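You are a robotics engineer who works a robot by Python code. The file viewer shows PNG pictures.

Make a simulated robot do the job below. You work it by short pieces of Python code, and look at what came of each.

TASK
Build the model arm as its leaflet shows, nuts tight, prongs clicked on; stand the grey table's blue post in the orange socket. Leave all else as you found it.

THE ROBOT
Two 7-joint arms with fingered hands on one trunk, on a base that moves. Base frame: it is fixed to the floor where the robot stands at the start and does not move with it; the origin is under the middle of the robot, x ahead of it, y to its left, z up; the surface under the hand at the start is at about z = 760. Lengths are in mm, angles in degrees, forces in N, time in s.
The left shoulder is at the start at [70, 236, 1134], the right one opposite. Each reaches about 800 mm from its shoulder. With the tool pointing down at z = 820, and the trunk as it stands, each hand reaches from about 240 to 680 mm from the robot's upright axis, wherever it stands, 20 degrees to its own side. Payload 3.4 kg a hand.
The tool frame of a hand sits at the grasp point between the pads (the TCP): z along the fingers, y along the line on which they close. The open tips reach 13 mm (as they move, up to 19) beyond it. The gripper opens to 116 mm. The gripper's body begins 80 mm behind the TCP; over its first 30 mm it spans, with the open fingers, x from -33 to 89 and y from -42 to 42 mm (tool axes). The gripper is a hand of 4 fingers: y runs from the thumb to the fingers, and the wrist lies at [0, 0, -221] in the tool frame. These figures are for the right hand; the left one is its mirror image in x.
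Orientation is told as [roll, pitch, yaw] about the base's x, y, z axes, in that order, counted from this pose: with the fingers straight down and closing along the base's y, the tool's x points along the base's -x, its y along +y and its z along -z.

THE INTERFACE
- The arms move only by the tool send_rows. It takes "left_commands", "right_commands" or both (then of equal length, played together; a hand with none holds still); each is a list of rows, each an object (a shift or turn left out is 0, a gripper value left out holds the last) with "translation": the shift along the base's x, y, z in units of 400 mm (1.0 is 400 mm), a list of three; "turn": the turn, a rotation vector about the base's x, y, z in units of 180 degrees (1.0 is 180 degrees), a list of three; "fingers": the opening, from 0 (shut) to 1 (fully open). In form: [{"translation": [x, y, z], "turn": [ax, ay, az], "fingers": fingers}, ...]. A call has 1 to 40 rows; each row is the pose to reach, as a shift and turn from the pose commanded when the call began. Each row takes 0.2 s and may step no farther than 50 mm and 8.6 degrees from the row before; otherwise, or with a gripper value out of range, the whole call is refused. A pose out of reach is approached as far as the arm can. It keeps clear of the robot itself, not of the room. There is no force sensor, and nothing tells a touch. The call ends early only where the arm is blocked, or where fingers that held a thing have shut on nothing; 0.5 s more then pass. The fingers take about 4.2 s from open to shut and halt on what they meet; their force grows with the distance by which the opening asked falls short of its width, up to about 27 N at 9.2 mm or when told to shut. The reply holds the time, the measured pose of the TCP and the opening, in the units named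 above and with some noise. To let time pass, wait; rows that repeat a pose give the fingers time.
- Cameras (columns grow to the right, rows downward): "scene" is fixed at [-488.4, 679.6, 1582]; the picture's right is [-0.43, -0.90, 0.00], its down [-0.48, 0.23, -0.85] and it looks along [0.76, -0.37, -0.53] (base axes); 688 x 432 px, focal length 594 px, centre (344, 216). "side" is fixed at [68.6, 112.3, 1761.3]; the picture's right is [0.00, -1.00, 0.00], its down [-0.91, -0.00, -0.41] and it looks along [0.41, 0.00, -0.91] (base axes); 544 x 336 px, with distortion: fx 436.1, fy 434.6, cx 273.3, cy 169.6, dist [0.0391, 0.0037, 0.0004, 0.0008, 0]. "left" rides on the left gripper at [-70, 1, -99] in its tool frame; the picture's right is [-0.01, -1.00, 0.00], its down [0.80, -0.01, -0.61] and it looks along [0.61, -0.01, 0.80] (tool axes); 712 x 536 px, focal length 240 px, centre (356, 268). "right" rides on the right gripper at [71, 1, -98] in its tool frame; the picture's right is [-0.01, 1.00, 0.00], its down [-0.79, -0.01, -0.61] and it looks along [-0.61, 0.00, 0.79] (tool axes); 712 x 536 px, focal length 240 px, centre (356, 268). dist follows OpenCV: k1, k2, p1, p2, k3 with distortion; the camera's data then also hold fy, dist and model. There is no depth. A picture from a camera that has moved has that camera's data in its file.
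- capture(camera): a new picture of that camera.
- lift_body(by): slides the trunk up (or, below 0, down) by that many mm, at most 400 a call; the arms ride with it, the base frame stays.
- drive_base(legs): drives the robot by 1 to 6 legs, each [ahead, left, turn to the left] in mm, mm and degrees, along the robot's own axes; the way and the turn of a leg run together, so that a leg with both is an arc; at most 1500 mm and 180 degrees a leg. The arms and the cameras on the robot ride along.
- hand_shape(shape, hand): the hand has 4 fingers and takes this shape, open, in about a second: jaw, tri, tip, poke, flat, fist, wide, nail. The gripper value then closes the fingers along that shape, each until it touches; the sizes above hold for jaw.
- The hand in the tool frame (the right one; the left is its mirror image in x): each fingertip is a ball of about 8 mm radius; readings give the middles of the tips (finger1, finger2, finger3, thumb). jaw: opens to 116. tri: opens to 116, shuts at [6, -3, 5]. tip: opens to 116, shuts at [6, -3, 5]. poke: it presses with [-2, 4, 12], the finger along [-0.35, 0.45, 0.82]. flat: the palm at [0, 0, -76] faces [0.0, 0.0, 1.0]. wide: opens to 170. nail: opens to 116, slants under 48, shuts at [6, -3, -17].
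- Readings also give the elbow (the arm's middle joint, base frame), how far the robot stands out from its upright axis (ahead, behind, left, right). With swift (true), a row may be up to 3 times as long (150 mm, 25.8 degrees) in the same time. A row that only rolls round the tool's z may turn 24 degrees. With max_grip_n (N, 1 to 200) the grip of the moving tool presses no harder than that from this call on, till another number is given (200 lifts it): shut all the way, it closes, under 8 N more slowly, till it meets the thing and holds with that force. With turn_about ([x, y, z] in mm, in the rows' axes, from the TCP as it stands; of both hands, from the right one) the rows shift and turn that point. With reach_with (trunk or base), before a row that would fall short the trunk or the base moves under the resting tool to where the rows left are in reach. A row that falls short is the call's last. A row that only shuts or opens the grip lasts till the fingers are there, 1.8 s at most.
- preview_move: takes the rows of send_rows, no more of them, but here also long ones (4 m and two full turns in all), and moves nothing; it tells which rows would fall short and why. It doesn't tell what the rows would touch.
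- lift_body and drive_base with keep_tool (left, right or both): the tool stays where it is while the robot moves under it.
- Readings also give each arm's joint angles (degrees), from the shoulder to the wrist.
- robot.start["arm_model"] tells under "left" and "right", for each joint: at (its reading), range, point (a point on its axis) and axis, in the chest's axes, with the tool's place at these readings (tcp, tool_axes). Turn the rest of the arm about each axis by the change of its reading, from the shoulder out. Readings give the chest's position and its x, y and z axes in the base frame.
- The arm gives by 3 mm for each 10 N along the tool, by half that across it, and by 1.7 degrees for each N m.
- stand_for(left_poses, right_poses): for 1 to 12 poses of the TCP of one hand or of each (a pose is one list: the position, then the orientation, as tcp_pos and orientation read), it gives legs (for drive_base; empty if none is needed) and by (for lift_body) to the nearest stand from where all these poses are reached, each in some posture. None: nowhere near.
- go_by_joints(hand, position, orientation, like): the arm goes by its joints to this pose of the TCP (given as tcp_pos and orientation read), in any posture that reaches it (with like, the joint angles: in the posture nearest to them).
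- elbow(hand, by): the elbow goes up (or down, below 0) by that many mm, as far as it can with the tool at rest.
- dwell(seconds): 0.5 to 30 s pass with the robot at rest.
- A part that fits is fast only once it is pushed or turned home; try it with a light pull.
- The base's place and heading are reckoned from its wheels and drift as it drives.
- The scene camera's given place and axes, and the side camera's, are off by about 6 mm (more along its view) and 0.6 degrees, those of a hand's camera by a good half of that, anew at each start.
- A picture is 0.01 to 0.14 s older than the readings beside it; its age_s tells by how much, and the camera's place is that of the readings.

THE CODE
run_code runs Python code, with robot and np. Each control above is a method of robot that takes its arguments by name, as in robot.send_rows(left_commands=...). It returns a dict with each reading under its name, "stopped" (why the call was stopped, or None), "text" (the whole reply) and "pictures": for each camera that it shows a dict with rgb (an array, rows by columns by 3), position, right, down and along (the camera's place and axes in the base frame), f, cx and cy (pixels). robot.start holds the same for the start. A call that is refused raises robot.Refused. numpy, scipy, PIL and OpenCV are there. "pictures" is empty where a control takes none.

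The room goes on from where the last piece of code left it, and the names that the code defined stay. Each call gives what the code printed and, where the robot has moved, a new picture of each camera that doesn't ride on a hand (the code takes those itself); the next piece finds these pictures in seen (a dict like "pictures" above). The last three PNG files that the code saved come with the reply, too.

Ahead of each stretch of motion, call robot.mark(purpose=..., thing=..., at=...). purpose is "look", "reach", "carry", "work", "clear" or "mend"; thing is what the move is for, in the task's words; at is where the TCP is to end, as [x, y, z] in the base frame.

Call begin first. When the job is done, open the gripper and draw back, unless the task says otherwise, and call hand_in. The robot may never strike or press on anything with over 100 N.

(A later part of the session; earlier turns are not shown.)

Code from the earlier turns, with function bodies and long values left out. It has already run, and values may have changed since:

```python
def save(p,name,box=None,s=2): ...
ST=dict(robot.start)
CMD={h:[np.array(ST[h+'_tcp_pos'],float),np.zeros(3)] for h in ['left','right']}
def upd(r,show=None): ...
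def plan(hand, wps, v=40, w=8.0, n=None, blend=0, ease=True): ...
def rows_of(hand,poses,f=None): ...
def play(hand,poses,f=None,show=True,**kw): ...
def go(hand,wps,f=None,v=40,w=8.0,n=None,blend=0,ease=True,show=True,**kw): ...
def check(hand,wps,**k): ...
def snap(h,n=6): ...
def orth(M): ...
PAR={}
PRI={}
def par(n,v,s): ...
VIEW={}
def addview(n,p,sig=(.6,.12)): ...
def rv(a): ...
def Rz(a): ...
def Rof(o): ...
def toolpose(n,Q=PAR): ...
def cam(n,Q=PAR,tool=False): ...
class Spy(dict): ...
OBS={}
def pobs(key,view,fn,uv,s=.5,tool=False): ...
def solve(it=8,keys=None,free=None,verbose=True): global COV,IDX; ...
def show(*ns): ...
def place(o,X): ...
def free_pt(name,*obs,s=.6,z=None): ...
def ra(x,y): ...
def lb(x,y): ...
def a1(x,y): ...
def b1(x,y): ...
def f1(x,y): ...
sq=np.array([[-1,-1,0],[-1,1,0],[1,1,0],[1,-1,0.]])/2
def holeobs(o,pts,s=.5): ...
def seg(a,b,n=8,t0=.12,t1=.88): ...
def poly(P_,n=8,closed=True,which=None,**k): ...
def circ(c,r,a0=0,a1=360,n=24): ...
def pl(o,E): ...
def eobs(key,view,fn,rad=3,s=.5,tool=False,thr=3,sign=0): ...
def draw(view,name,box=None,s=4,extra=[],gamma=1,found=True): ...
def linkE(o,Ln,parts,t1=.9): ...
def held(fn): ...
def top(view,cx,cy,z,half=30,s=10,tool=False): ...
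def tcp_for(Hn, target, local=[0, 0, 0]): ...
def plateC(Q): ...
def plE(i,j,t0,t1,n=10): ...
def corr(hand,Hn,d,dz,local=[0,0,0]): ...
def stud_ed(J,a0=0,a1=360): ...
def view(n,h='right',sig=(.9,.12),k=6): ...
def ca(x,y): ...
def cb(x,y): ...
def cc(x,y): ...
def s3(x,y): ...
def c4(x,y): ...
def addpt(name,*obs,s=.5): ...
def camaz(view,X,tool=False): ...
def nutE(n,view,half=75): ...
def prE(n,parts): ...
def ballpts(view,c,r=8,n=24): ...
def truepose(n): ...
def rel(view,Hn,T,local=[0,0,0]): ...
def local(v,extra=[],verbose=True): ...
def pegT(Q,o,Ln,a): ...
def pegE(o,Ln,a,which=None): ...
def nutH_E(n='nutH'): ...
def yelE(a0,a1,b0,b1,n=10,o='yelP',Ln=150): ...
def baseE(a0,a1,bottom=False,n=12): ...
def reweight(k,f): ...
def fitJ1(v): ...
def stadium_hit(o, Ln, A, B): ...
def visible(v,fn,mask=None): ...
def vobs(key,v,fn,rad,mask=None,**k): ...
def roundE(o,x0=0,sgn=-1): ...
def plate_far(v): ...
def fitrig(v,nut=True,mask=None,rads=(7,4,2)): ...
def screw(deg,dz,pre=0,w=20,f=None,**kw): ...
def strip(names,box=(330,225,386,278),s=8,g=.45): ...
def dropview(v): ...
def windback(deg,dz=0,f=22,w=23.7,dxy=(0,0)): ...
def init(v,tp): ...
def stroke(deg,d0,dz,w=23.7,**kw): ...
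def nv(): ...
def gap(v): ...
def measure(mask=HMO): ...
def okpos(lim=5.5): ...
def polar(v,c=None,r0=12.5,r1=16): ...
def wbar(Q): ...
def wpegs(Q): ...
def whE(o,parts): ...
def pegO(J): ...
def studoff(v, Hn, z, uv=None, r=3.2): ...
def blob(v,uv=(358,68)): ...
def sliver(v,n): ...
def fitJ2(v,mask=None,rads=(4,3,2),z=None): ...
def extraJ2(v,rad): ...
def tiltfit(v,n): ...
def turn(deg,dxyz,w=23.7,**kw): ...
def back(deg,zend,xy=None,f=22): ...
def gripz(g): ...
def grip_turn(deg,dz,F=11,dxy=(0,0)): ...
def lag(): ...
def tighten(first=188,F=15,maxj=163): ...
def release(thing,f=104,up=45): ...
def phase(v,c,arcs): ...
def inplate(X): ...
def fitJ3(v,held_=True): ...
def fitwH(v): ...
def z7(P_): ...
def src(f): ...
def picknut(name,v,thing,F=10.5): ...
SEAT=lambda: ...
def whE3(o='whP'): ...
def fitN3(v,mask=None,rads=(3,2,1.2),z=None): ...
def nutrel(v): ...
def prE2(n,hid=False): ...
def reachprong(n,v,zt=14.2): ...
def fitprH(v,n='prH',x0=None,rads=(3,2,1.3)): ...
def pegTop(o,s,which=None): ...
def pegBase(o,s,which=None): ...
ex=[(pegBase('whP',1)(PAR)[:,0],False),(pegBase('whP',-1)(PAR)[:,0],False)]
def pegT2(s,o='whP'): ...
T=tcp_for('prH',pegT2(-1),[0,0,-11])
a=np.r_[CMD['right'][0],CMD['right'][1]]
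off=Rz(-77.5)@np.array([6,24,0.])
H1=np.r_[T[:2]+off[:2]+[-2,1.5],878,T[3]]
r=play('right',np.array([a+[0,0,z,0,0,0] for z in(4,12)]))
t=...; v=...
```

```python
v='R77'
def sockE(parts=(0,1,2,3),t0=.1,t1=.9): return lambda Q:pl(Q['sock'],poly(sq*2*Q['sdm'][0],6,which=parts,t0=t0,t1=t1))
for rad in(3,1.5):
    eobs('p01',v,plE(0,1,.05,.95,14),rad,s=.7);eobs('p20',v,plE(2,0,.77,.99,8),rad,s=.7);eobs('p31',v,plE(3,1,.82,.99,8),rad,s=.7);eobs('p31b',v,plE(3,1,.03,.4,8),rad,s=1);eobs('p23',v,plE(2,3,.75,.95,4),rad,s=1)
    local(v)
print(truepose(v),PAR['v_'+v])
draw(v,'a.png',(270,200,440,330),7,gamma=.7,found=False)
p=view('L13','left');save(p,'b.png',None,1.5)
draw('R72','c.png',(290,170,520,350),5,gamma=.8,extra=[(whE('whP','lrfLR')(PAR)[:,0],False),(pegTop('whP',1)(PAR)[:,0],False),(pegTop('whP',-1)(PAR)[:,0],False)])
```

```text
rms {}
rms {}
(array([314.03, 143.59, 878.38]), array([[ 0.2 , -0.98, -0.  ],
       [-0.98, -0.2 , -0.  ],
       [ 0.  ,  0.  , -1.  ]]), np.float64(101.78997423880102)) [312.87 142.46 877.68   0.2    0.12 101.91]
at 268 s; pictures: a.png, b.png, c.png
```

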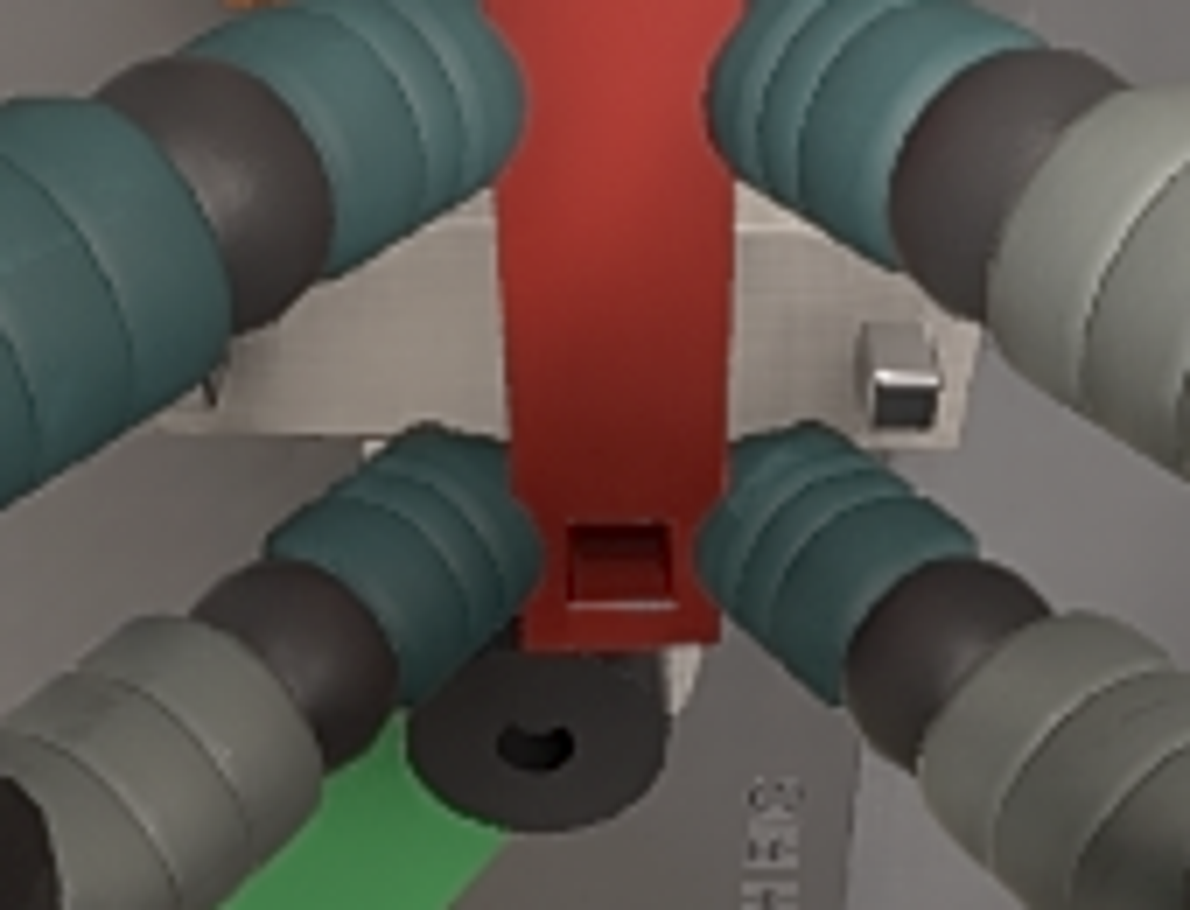

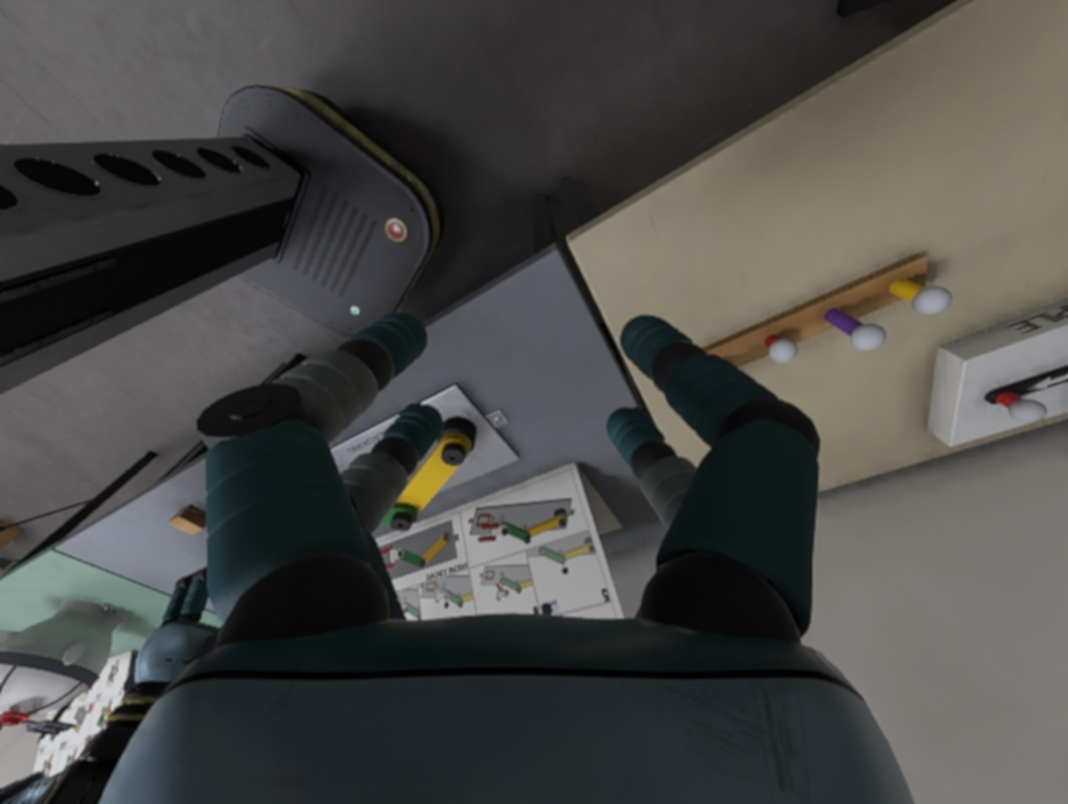

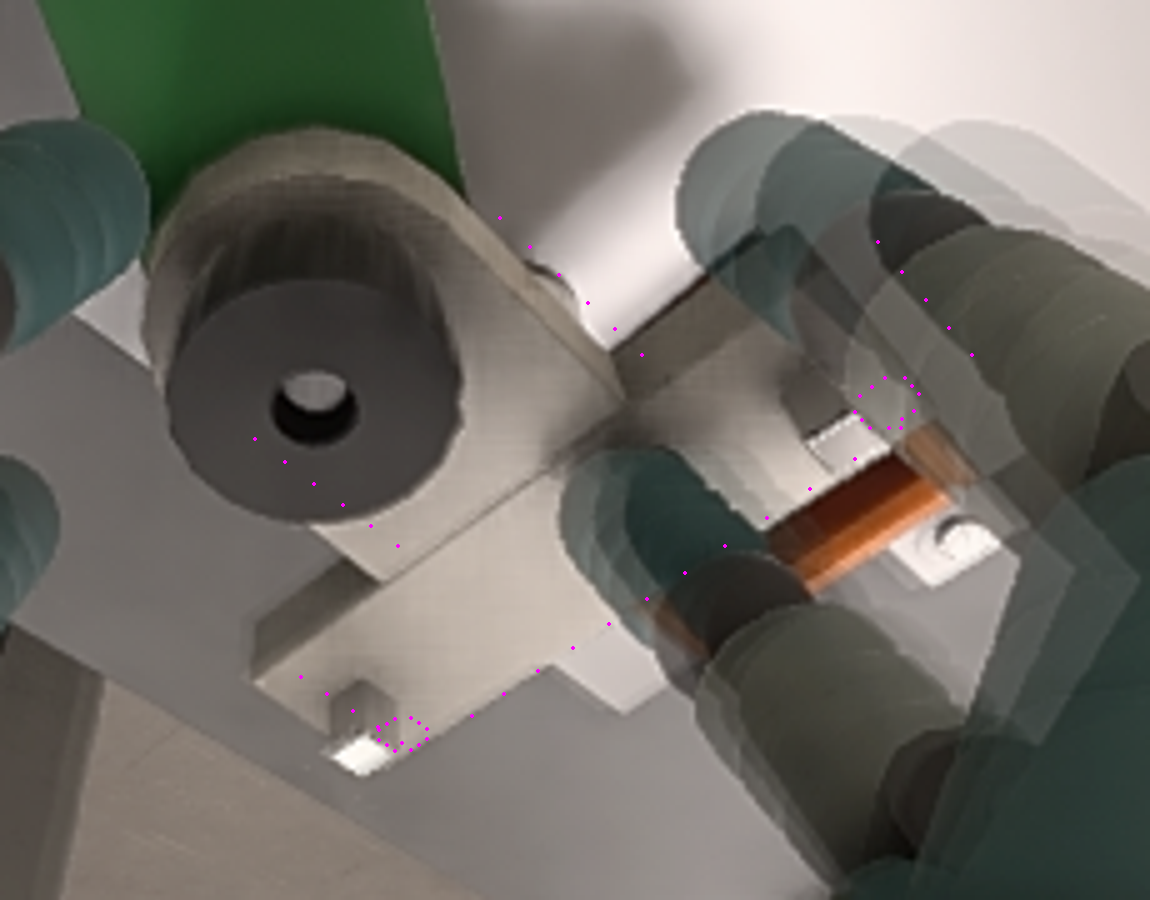

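```python
v='R77'
par('whQ',PAR['whP'][:4]+[-3.5,-1,0,-2],[4,4,.4,4])
b0=np.array([270,200.])
def zz(u,w): return b0+np.array([u,w])/7
pobs('wq',v,lambda Q:place(Q['whQ'],[[31.1,-44.05,0],[31.1,44.05,0],[44.05,-35.05,10.1],[0,0,14.2]]),[zz(960,447),zz(160,432),zz(906,408),zz(536,748)],.7)
solve(keys=[(v,'wq')],free=['whQ']);show('whQ')
def wE77(Q):
    d=Q['wdm'];E=[seg([d[0],42,0],[d[0],21,0],8,0,1),seg([d[0],-37,0],[d[0],-43,0],3,0,1),seg([d[0],-44.05,0],[45,-44.05,0],5),seg([d[1],3,0],[d[1],7,0],3),seg([d[1],-20,0],[d[1],-26,0],3),circ([0,0,14.1],14.4,100,260,14),circ([0,0,14.1],4.23,80,280,8)]
    return pl(Q['whQ'],np.concatenate(E))
for rad in(1.5,1):
    eobs('w',v,wE77,rad,s=.4,thr=2);eobs('pt',v,pegTop('whQ',-1),rad,s=.5)
    local(v,['whQ'])
show('whQ');print(truepose(v)[0])
draw(v,'a.png',(270,200,440,330),7,gamma=.7)
print('socket in white',(PAR['sock'][:3]-PAR['whQ'][:3])@Rz(PAR['whQ'][3]))
print('in plate: white',inplate(PAR['whQ']),'before',inplate(PAR['whP']),'sock',inplate(PAR['sock']),'J1',inplate(PAR['J1']))
draw(v,'b.png',(270,90,430,220),7,gamma=.7,extra=[(sockE()(PAR)[:,0],False)])
```

```text
rms {('R77', 'wq'): 2.3}
whQ [307.45 216.02 830.56 -80.48] +- [0.38 0.43 0.38 0.48]
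rms {('R77', 'wq'): 2.7}
rms {('R77', 'wq'): 2.6}
whQ [307.97 215.91 830.73 -80.66] +- [0.26 0.27 0.29 0.16]
[314.11 143.58 878.29]
socket in white [ 90.04  11.72 -47.41]
in plate: white [[ 74.73 -23.24  61.58]] before [[ 77.05 -20.1   61.46]] sock [[165.29 -16.54  14.17]] J1 [[-169.47  -15.07   25.46]]
at 268 s; pictures: a.png, b.png
```

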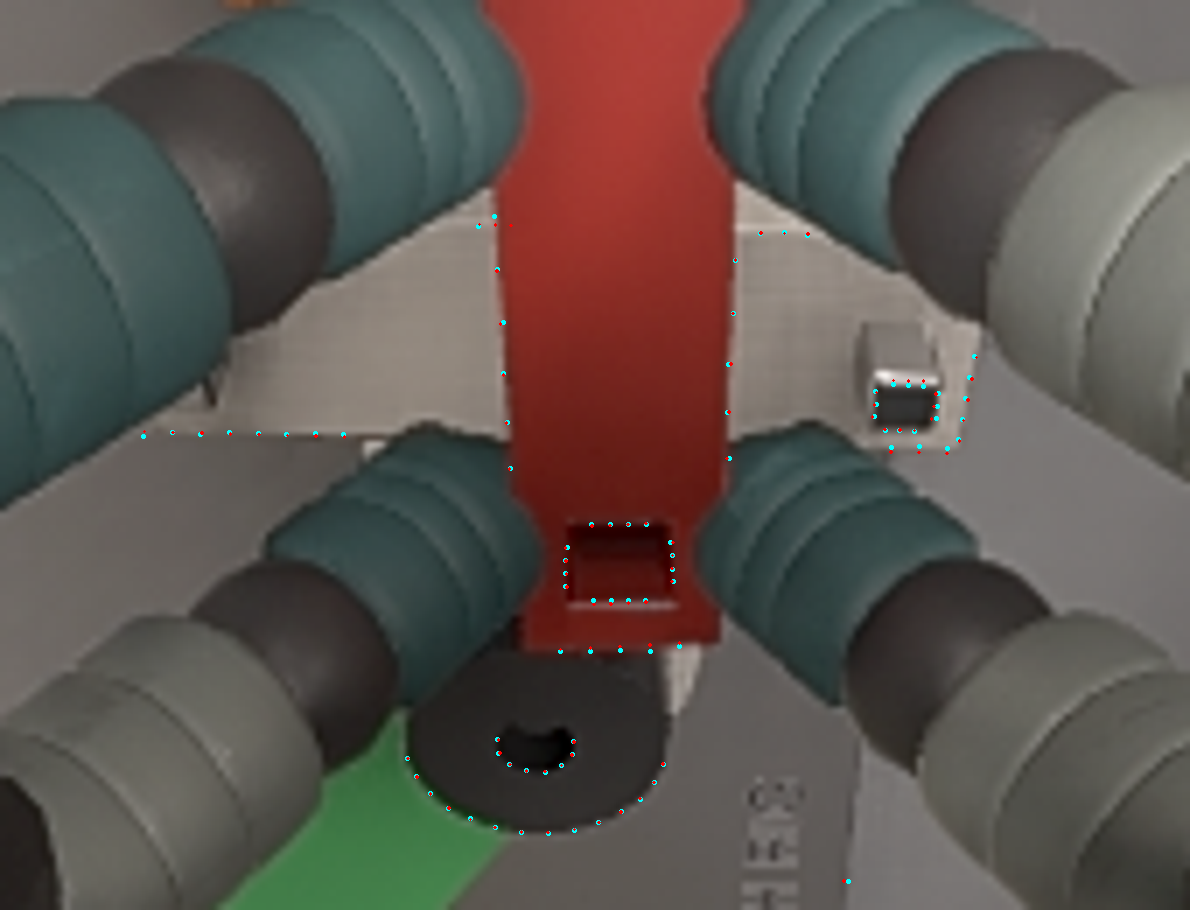

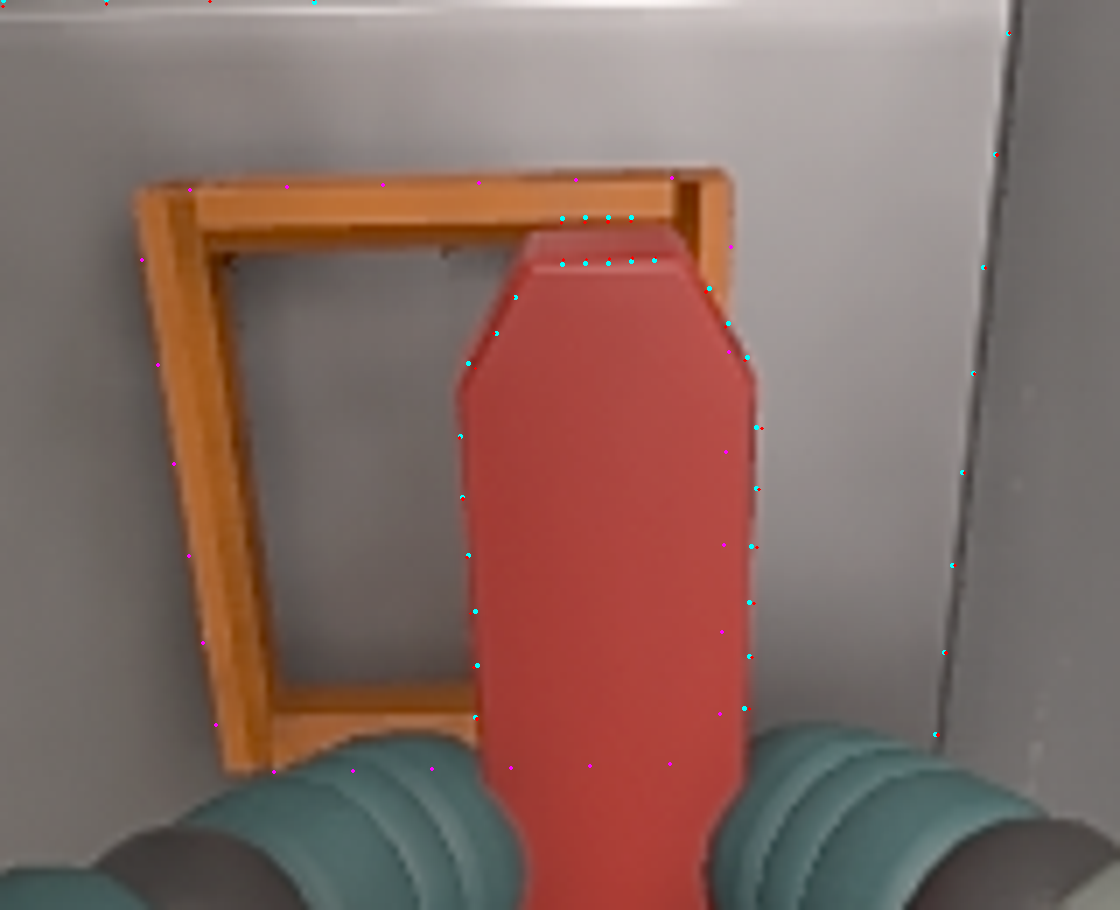

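```python
del OBS[('R77','wq')]
local('R77',['whQ']);show('whQ')
def fitprH(v,n='prH',x0=None,rads=(1.5,1.0),sig=[1,1,1,2,.7,.5]):
    par(n,x0 if x0 is not None else [20,0,-3,180,0,0],sig)
    for rad in rads:
        eobs('pH',v,held(prE2(n,True)),rad,tool=True);solve(keys=[(v,'pH')],free=[n],verbose=rad==rads[-1])
    show(n)
X0=[20.4,.2,-3.1,180.6,0,0]
for v_ in('R75','R76','R77'): fitprH(v_,x0=X0)
HB=[0,0,-11]
d=rel('R77','prH',pegT2(-1,'whQ'),HB);print(d)
b=corr('right','prH',d,d[2]+10.1+3.5,HB);b[:2]+=[-.3,0];print(b)
ps=plan('right',[b+[0,0,8,0,0,0],b+[0,0,1,0,0,0]],v=12,blend=6)
play('right',np.vstack([ps,b+[0,0,.3,0,0,0],b]))
v=nv();init(v,truepose('R77')[0]+b[:3]-VIEW['R77']['cmd'][:3]);print(v)
draw(v,'a.png',(200,70,480,330),4.5,gamma=.7,extra=[(whE('whQ','lrfLR')(PAR)[:,0],False),(pegTop('whQ',1)(PAR)[:,0],False),(pegTop('whQ',-1)(PAR)[:,0],False),(sockE()(PAR)[:,0],False),(plE(3,1,.5,.95,10)(PAR)[:,0],False),(plE(0,1,.1,.95,10)(PAR)[:,0],False)])
```

```text
rms {}
whQ [307.99 215.9  830.73 -80.66] +- [0.26 0.28 0.3  0.16]
rms {}
prH [ 20.36   0.17  -2.92 180.57   0.17  -0.59] +- [0.07 0.07 0.15 0.09 0.67 0.31]
rms {}
prH [ 20.39   0.2   -2.93 180.62   0.09  -0.53] +- [0.07 0.07 0.15 0.09 0.67 0.31]
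rms {}
prH [ 20.31   0.18  -2.84 180.47   0.12  -0.65] +- [0.06 0.07 0.15 0.09 0.67 0.3 ]
[-29.23   3.49 -33.67  -2.92]
[282.57 148.17 856.43   0.     0.    98.96]
t 270.2 right pos [282.5, 145.0, 857.2] ori [0.3, 0.3, 99.4] err [-0.07 -3.17  0.77] w 13.4
   tips [[18.9, 13.0, 4.2], [-19.3, 13.2, 3.5], [-18.7, -13.7, 4.3], [18.4, -12.4, 3.7]] q [27.6, 48.6, -77.7, 136.6, 36.9, -92.8, -72.7] elb [405.0, -133.1, 1086.4] chest [25.4, 116.8, 1263.2]
R78
at 270 s; pictures: scene, side, a.png
```

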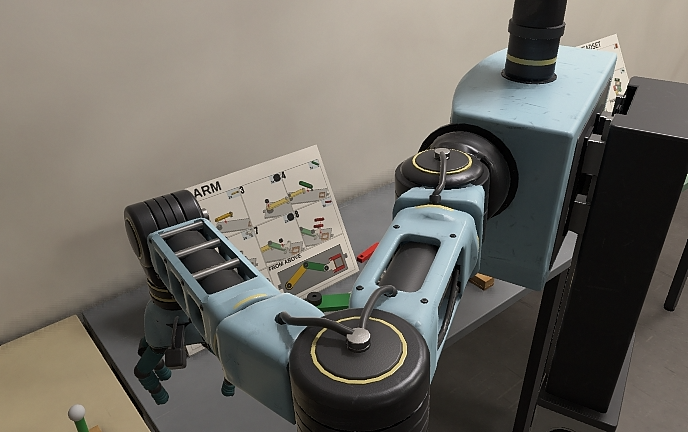

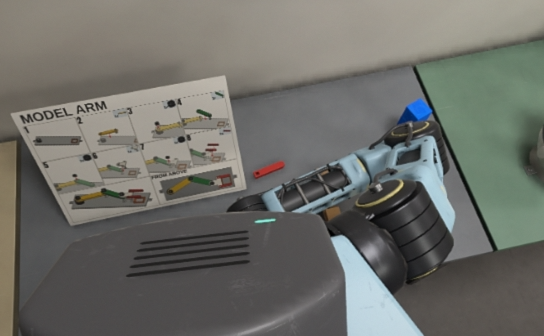

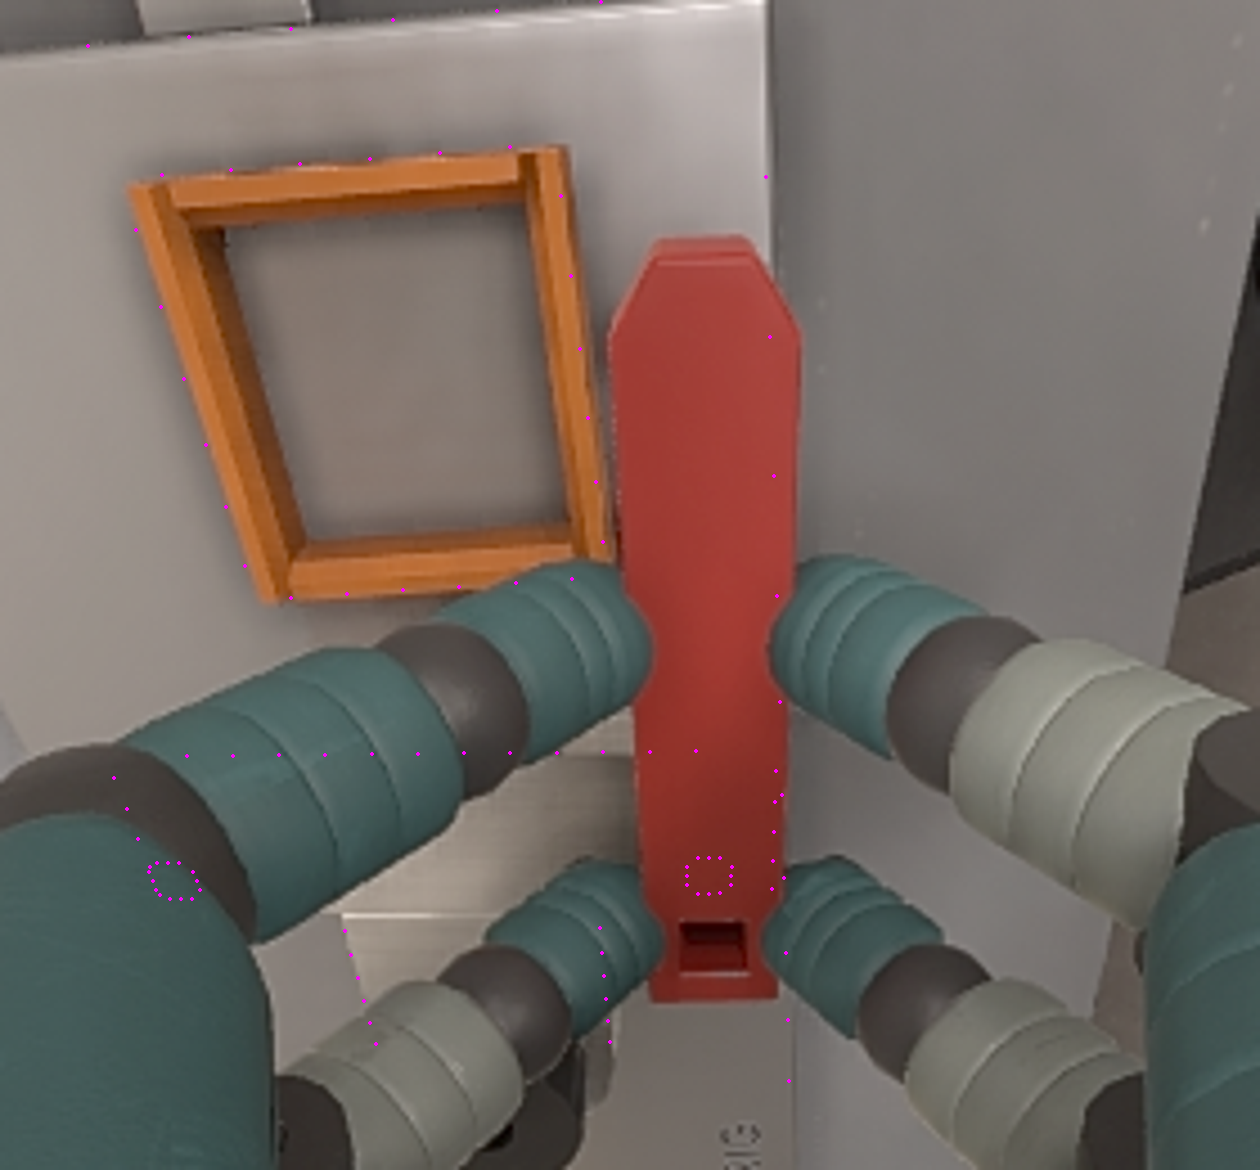

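```python
par('sock',PAR['sock'],[1,1,.5,.2]);par('sdm',[29.5,23.5],[1,1])
def sockE2(spec):
    def fn(Q):
        Pq=sq*2*Q['sdm'][0]
        return pl(Q['sock'],np.concatenate([seg(Pq[i],Pq[(i+1)%4],7,t0,t1) for i,t0,t1 in spec]))
    return fn
def wEm(Q,o='whQ'):
    d=Q['wdm'];w=Q['hw'][0]
    E=[seg([d[0],27,0],[d[0],20,0],4,0,1),seg([d[1],-11,0],[d[1],-22,0],6),seg([30,w,0],[17,w,0],6),seg([12,-w,0],[1,-w,0],4),circ([0,0,14.1],14.4,200,290,8)]
    return pl(Q[o],np.concatenate(E))
def fitPm(v,rads=(2.5,1.5,1),z=None):
    if z is not None: init(v,z)
    PRI['v_'+v][1][:]=[2,2,2,.15,.15,.3]
    for rad in rads:
        eobs('p01',v,plE(0,1,.05,.95,14),rad,s=.9);eobs('p20',v,plE(2,0,.8,.99,8),rad,s=.9);eobs('p31',v,plE(3,1,.95,.995,4),rad,s=.9)
        eobs('so',v,sockE2([(0,.55,.95),(1,.05,.95),(2,.05,.95),(3,.05,.5)]),rad,s=.6)
        eobs('w',v,wEm,min(rad,1.5),s=.35,thr=2)
        local(v,verbose=rad==rads[-1])
fitPm('R78')
eobs('so','R77',sockE2([(0,.85,.97),(1,.05,.95),(2,.05,.95),(3,.03,.15)]),2,s=.6)
eobs('so','R69',sockE2([(2,.05,.95),(3,.05,.9)]),2,s=.6)
solve(keys=[k for k in OBS if k[0] in('R77','R78') or k==('R69','so')],free=['v_R77','v_R78','whQ','sock','sdm']);show('whQ','sock','sdm','v_R78')
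fitprH('R78',x0=X0)
print(rel('R78','prH',pegT2(-1,'whQ'),HB),truepose('R78')[0])
draw('R78','a.png',(250,210,400,340),8,gamma=.7)
```

```text
rms {}
rms {}
whQ [308.19 215.55 830.89 -80.58] +- [0.2  0.21 0.26 0.14]
sock [334.14 128.65 783.08 -77.31] +- [0.13 0.11 0.21 0.14]
sdm [29.14 23.5 ] +- [0.08 1.  ]
v_R78 [283.05 145.68 856.84   0.23   0.42  99.28] +- [0.21 0.21 0.3  0.11 0.12 0.1 ]
rms {}
prH [ 20.17   0.22  -2.77 180.55   0.12  -0.96] +- [0.07 0.07 0.15 0.09 0.67 0.3 ]
[  0.    -0.11 -12.71  -0.3 ] [284.22 146.87 857.52]
at 270 s; pictures: a.png
```

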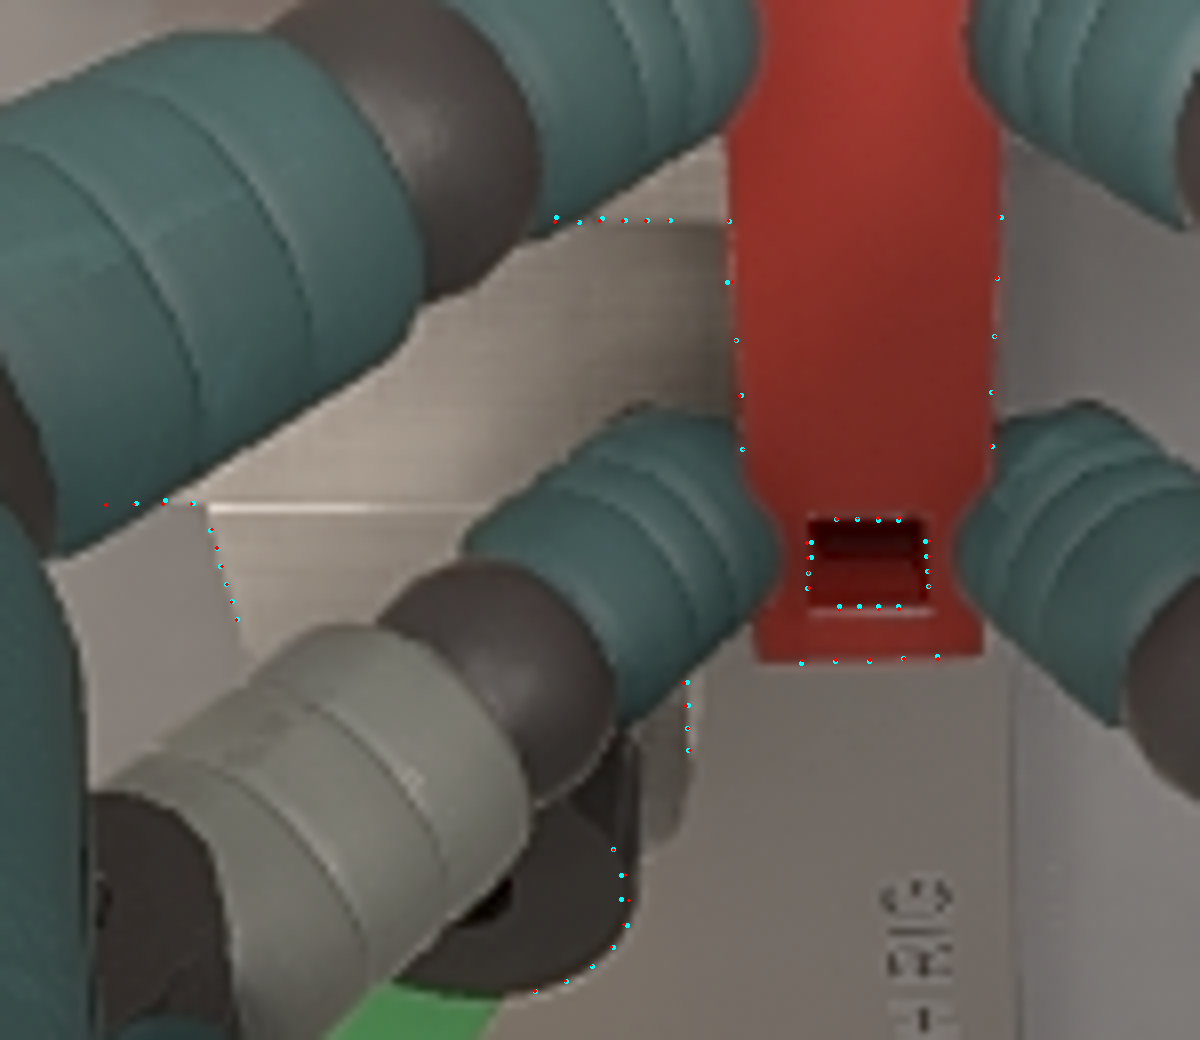

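```python
a=np.r_[CMD['right'][0],CMD['right'][1]]
play('right',np.array([a-[0,.05,z,0,0,.1] for z in(1.2,2.8,4.8,6.8,8.2,8.8)]))
v=nv();fitPm(v,z=truepose('R78')[0]-[0,0,7.5]);fitprH(v,x0=X0,rads=(2.5,1.5,1),sig=[1,1,1.5,2,1.5,2])
print(v,rel(v,'prH',pegT2(-1,'whQ'),HB),truepose(v)[0],truepose(v)[0]-CMD['right'][0])
draw(v,'a.png',(250,110,420,340),5,gamma=.7)
```

```text
t 271.7 right pos [281.9, 143.7, 848.5] ori [0.1, 0.1, 98.9] err [-0.67 -4.42  0.87] w 13.3
   tips [[19.4, 11.5, 4.6], [-19.3, 13.2, 3.5], [-18.7, -13.7, 4.3], [19.4, -13.7, 4.0]] q [27.0, 48.5, -78.3, 135.4, 35.5, -91.5, -72.6] elb [399.5, -137.1, 1085.3] chest [25.4, 116.8, 1263.2]
rms {}
rms {}
prH [ 19.92   0.22  -2.54 180.77   0.37  -0.09] +- [0.06 0.07 0.15 0.09 1.29 0.38]
R79 [-0.01 -0.15 -4.92 -0.1 ] [284.02 146.87 849.37] [ 1.45 -1.25  1.74]
at 273 s; pictures: scene, side, a.png
```

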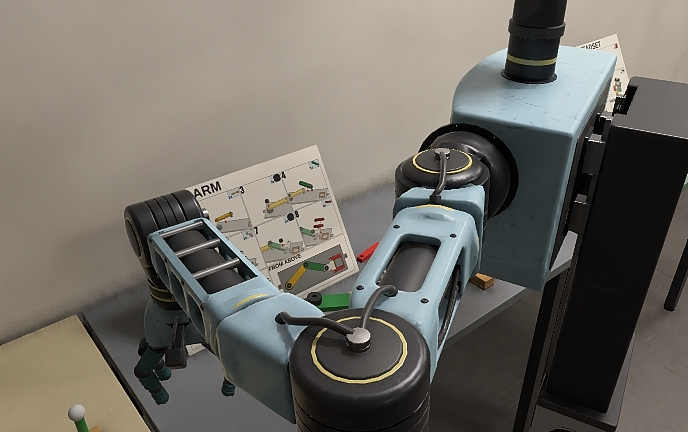

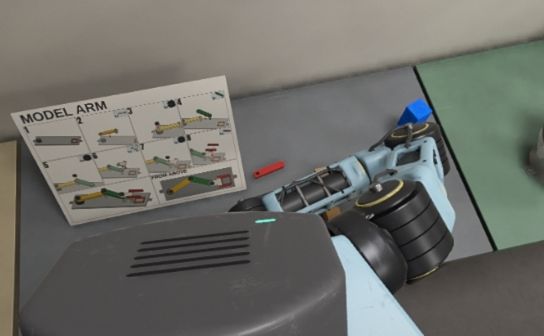

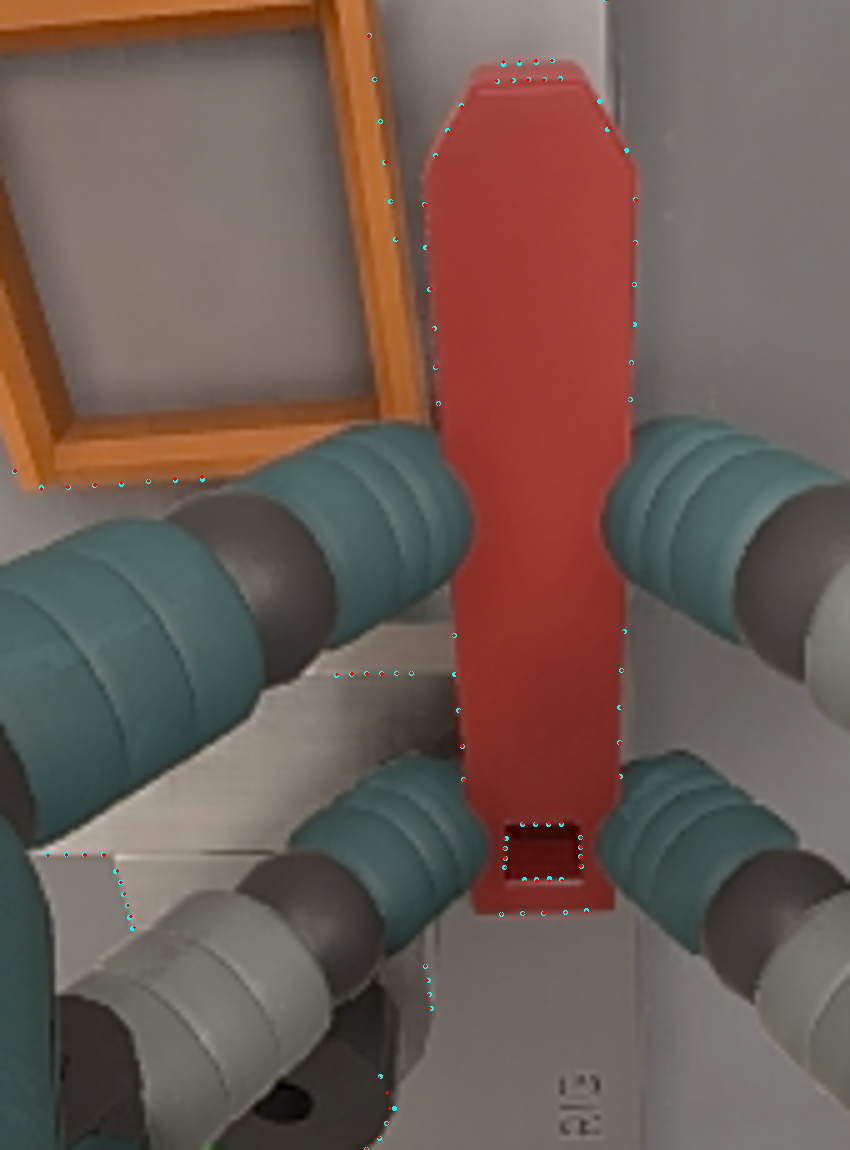

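```python
a=np.r_[CMD['right'][0],CMD['right'][1]]
robot.mark(purpose='work',thing='red prong',at=[a[0],a[1],a[2]-8.5])
play('right',np.array([a-[0,0,z,0,0,0] for z in(1.5,3.5,5.5,7.2,8.2,8.5)]),0,max_grip_n=27)
def measP(z,s=-1,fit=None,box=(250,110,420,340)):
    v=nv();(fit or fitPm)(v,z=z,rads=(4,2.5,1.5,1));fitprH(v,x0=PAR['prH'],rads=(3.5,2,1),sig=[1,1,2.5,2,2,3])
    print(v,'rel',rel(v,'prH',pegT2(s,'whQ'),HB),'tcp',truepose(v)[0],'true-cmd',truepose(v)[0]-CMD['right'][0])
    draw(v,'a.png',box,5,gamma=.7);return v
v=measP(truepose('R79')[0]-[0,0,5])
```

```text
t 273.9 right pos [282.3, 144.6, 844.9] ori [-0.1, -0.2, 99.0] err [-0.27 -3.52  5.77] w 13.6
   tips [[19.4, 11.5, 4.6], [-19.3, 13.2, 3.5], [-18.9, -12.0, 3.3], [18.1, -13.0, 3.1]] q [26.6, 48.6, -78.6, 134.8, 34.7, -90.6, -72.8] elb [398.2, -137.6, 1085.7] chest [24.8, 118.7, 1263.3]
rms {}
rms {}
prH [ 19.77   0.27  -2.2  180.9    0.4   -0.43] +- [0.06 0.07 0.15 0.09 1.55 0.37]
R80 rel [ 0.    0.04 -1.25 -0.19] tcp [283.97 146.86 845.32] true-cmd [ 1.4  -1.26  6.19]
at 274 s; pictures: scene, side, a.png
```

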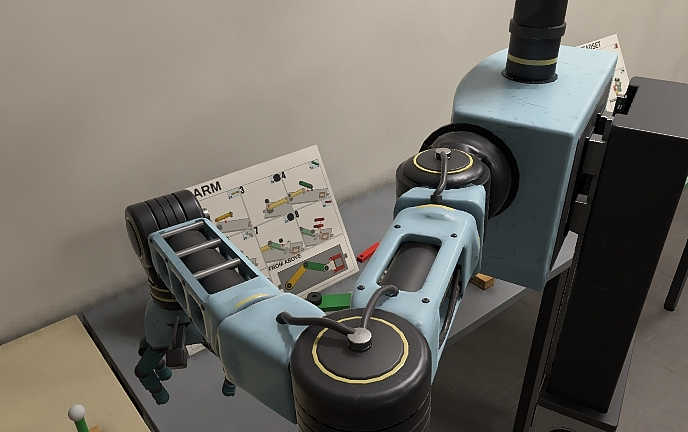

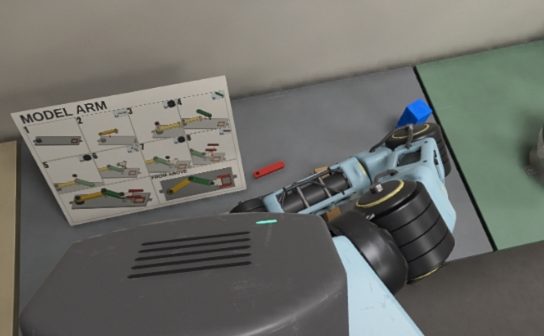

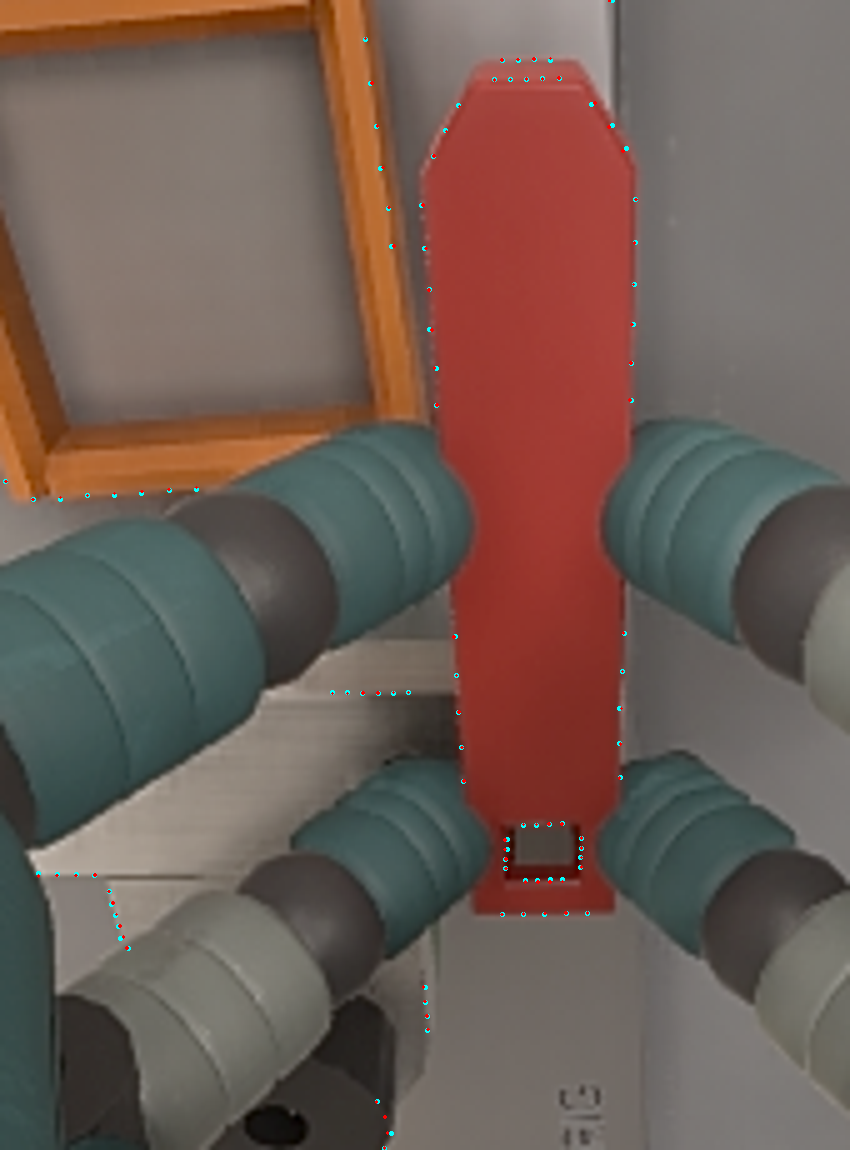

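```python
a=np.r_[CMD['right'][0],CMD['right'][1]]
play('right',np.array([a-[0,0,z,0,0,0] for z in(1.5,2.7,3)]))
v=measP(truepose('R80')[0]-[0,0,.5])
strip(['R78','R79','R80',v],box=(338,264,378,300),s=8,g=.6).save('b.png')
```

```text
t 274.6 right pos [282.2, 144.7, 844.6] ori [-0.1, -0.2, 98.7] err [-0.37 -3.42  8.47] w 13.9
   tips [[19.4, 11.5, 4.6], [-19.3, 13.2, 3.5], [-18.9, -12.0, 3.3], [18.1, -13.0, 3.1]] q [26.6, 48.6, -78.7, 134.8, 34.5, -90.5, -72.8] elb [398.2, -137.6, 1085.7] chest [24.3, 118.4, 1263.4]
rms {}
rms {}
prH [ 19.77   0.25  -1.96 180.9    0.19  -0.43] +- [0.06 0.07 0.14 0.09 1.55 0.37]
R81 rel [ 0.04  0.06 -1.27 -0.16] tcp [283.93 146.81 845.06] true-cmd [ 1.36 -1.31  8.93]
at 275 s; pictures: scene, side, a.png, b.png
```

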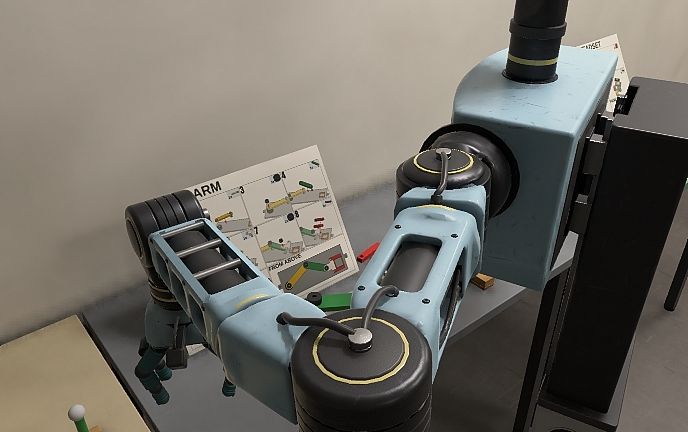

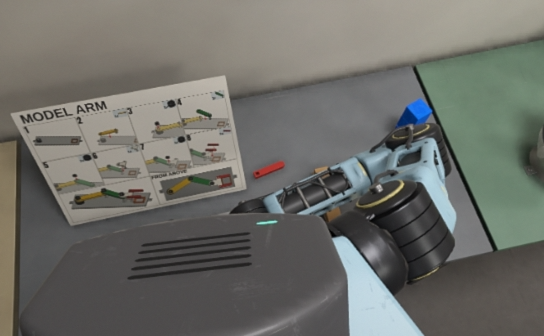

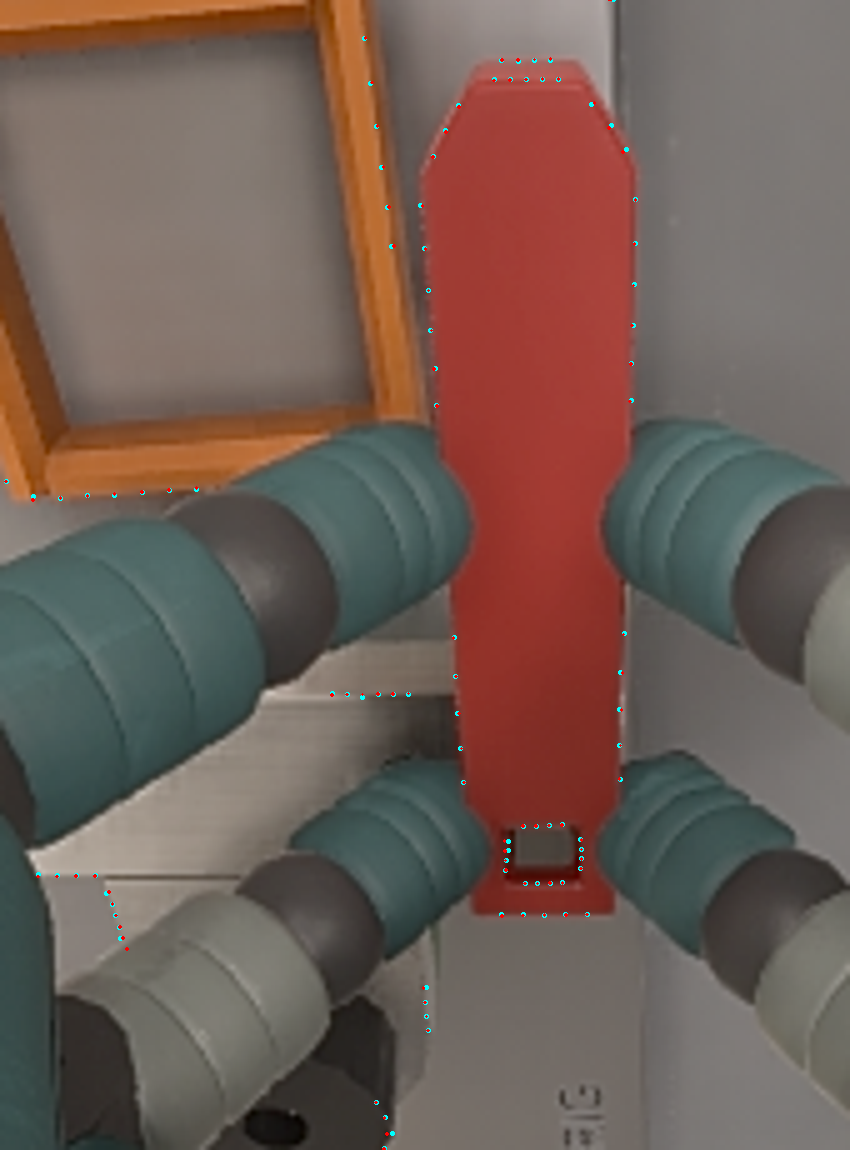

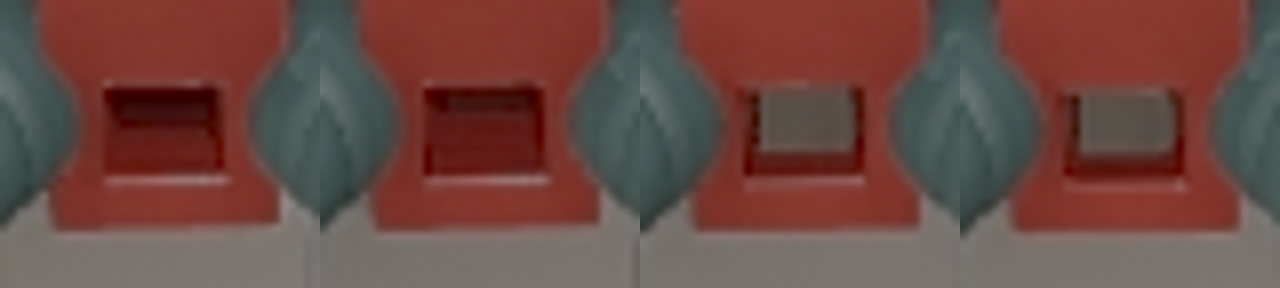

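```python
a=np.r_[CMD['right'][0],CMD['right'][1]]
play('right',np.array([np.r_[a[:2],z,a[3:]] for z in(840,843.5,845.5,846.4,846.6)]))
v=measP(truepose('R81')[0]+[0,0,1])
strip(['R79','R80','R81',v],box=(338,264,378,300),s=8,g=.6).save('b.png')
```

```text
t 276.0 right pos [282.6, 146.4, 848.1] ori [0.1, 0.0, 98.9] err [ 0.03 -1.72  1.5 ] w 13.8
   tips [[19.4, 11.5, 4.6], [-19.3, 13.2, 3.5], [-19.7, -12.6, 4.1], [18.1, -13.0, 3.1]] q [26.9, 48.6, -78.4, 135.4, 35.3, -91.3, -72.6] elb [403.0, -135.2, 1086.3] chest [24.5, 117.8, 1264.0]
rms {}
rms {}
prH [ 19.91   0.03  -2.34 180.36   0.41  -0.16] +- [0.06 0.07 0.15 0.09 1.55 0.38]
R82 rel [-0.1  -0.07 -4.29  0.29] tcp [283.9  146.78 848.53] true-cmd [ 1.33 -1.34  1.93]
at 276 s; pictures: scene, side, a.png, b.png
```

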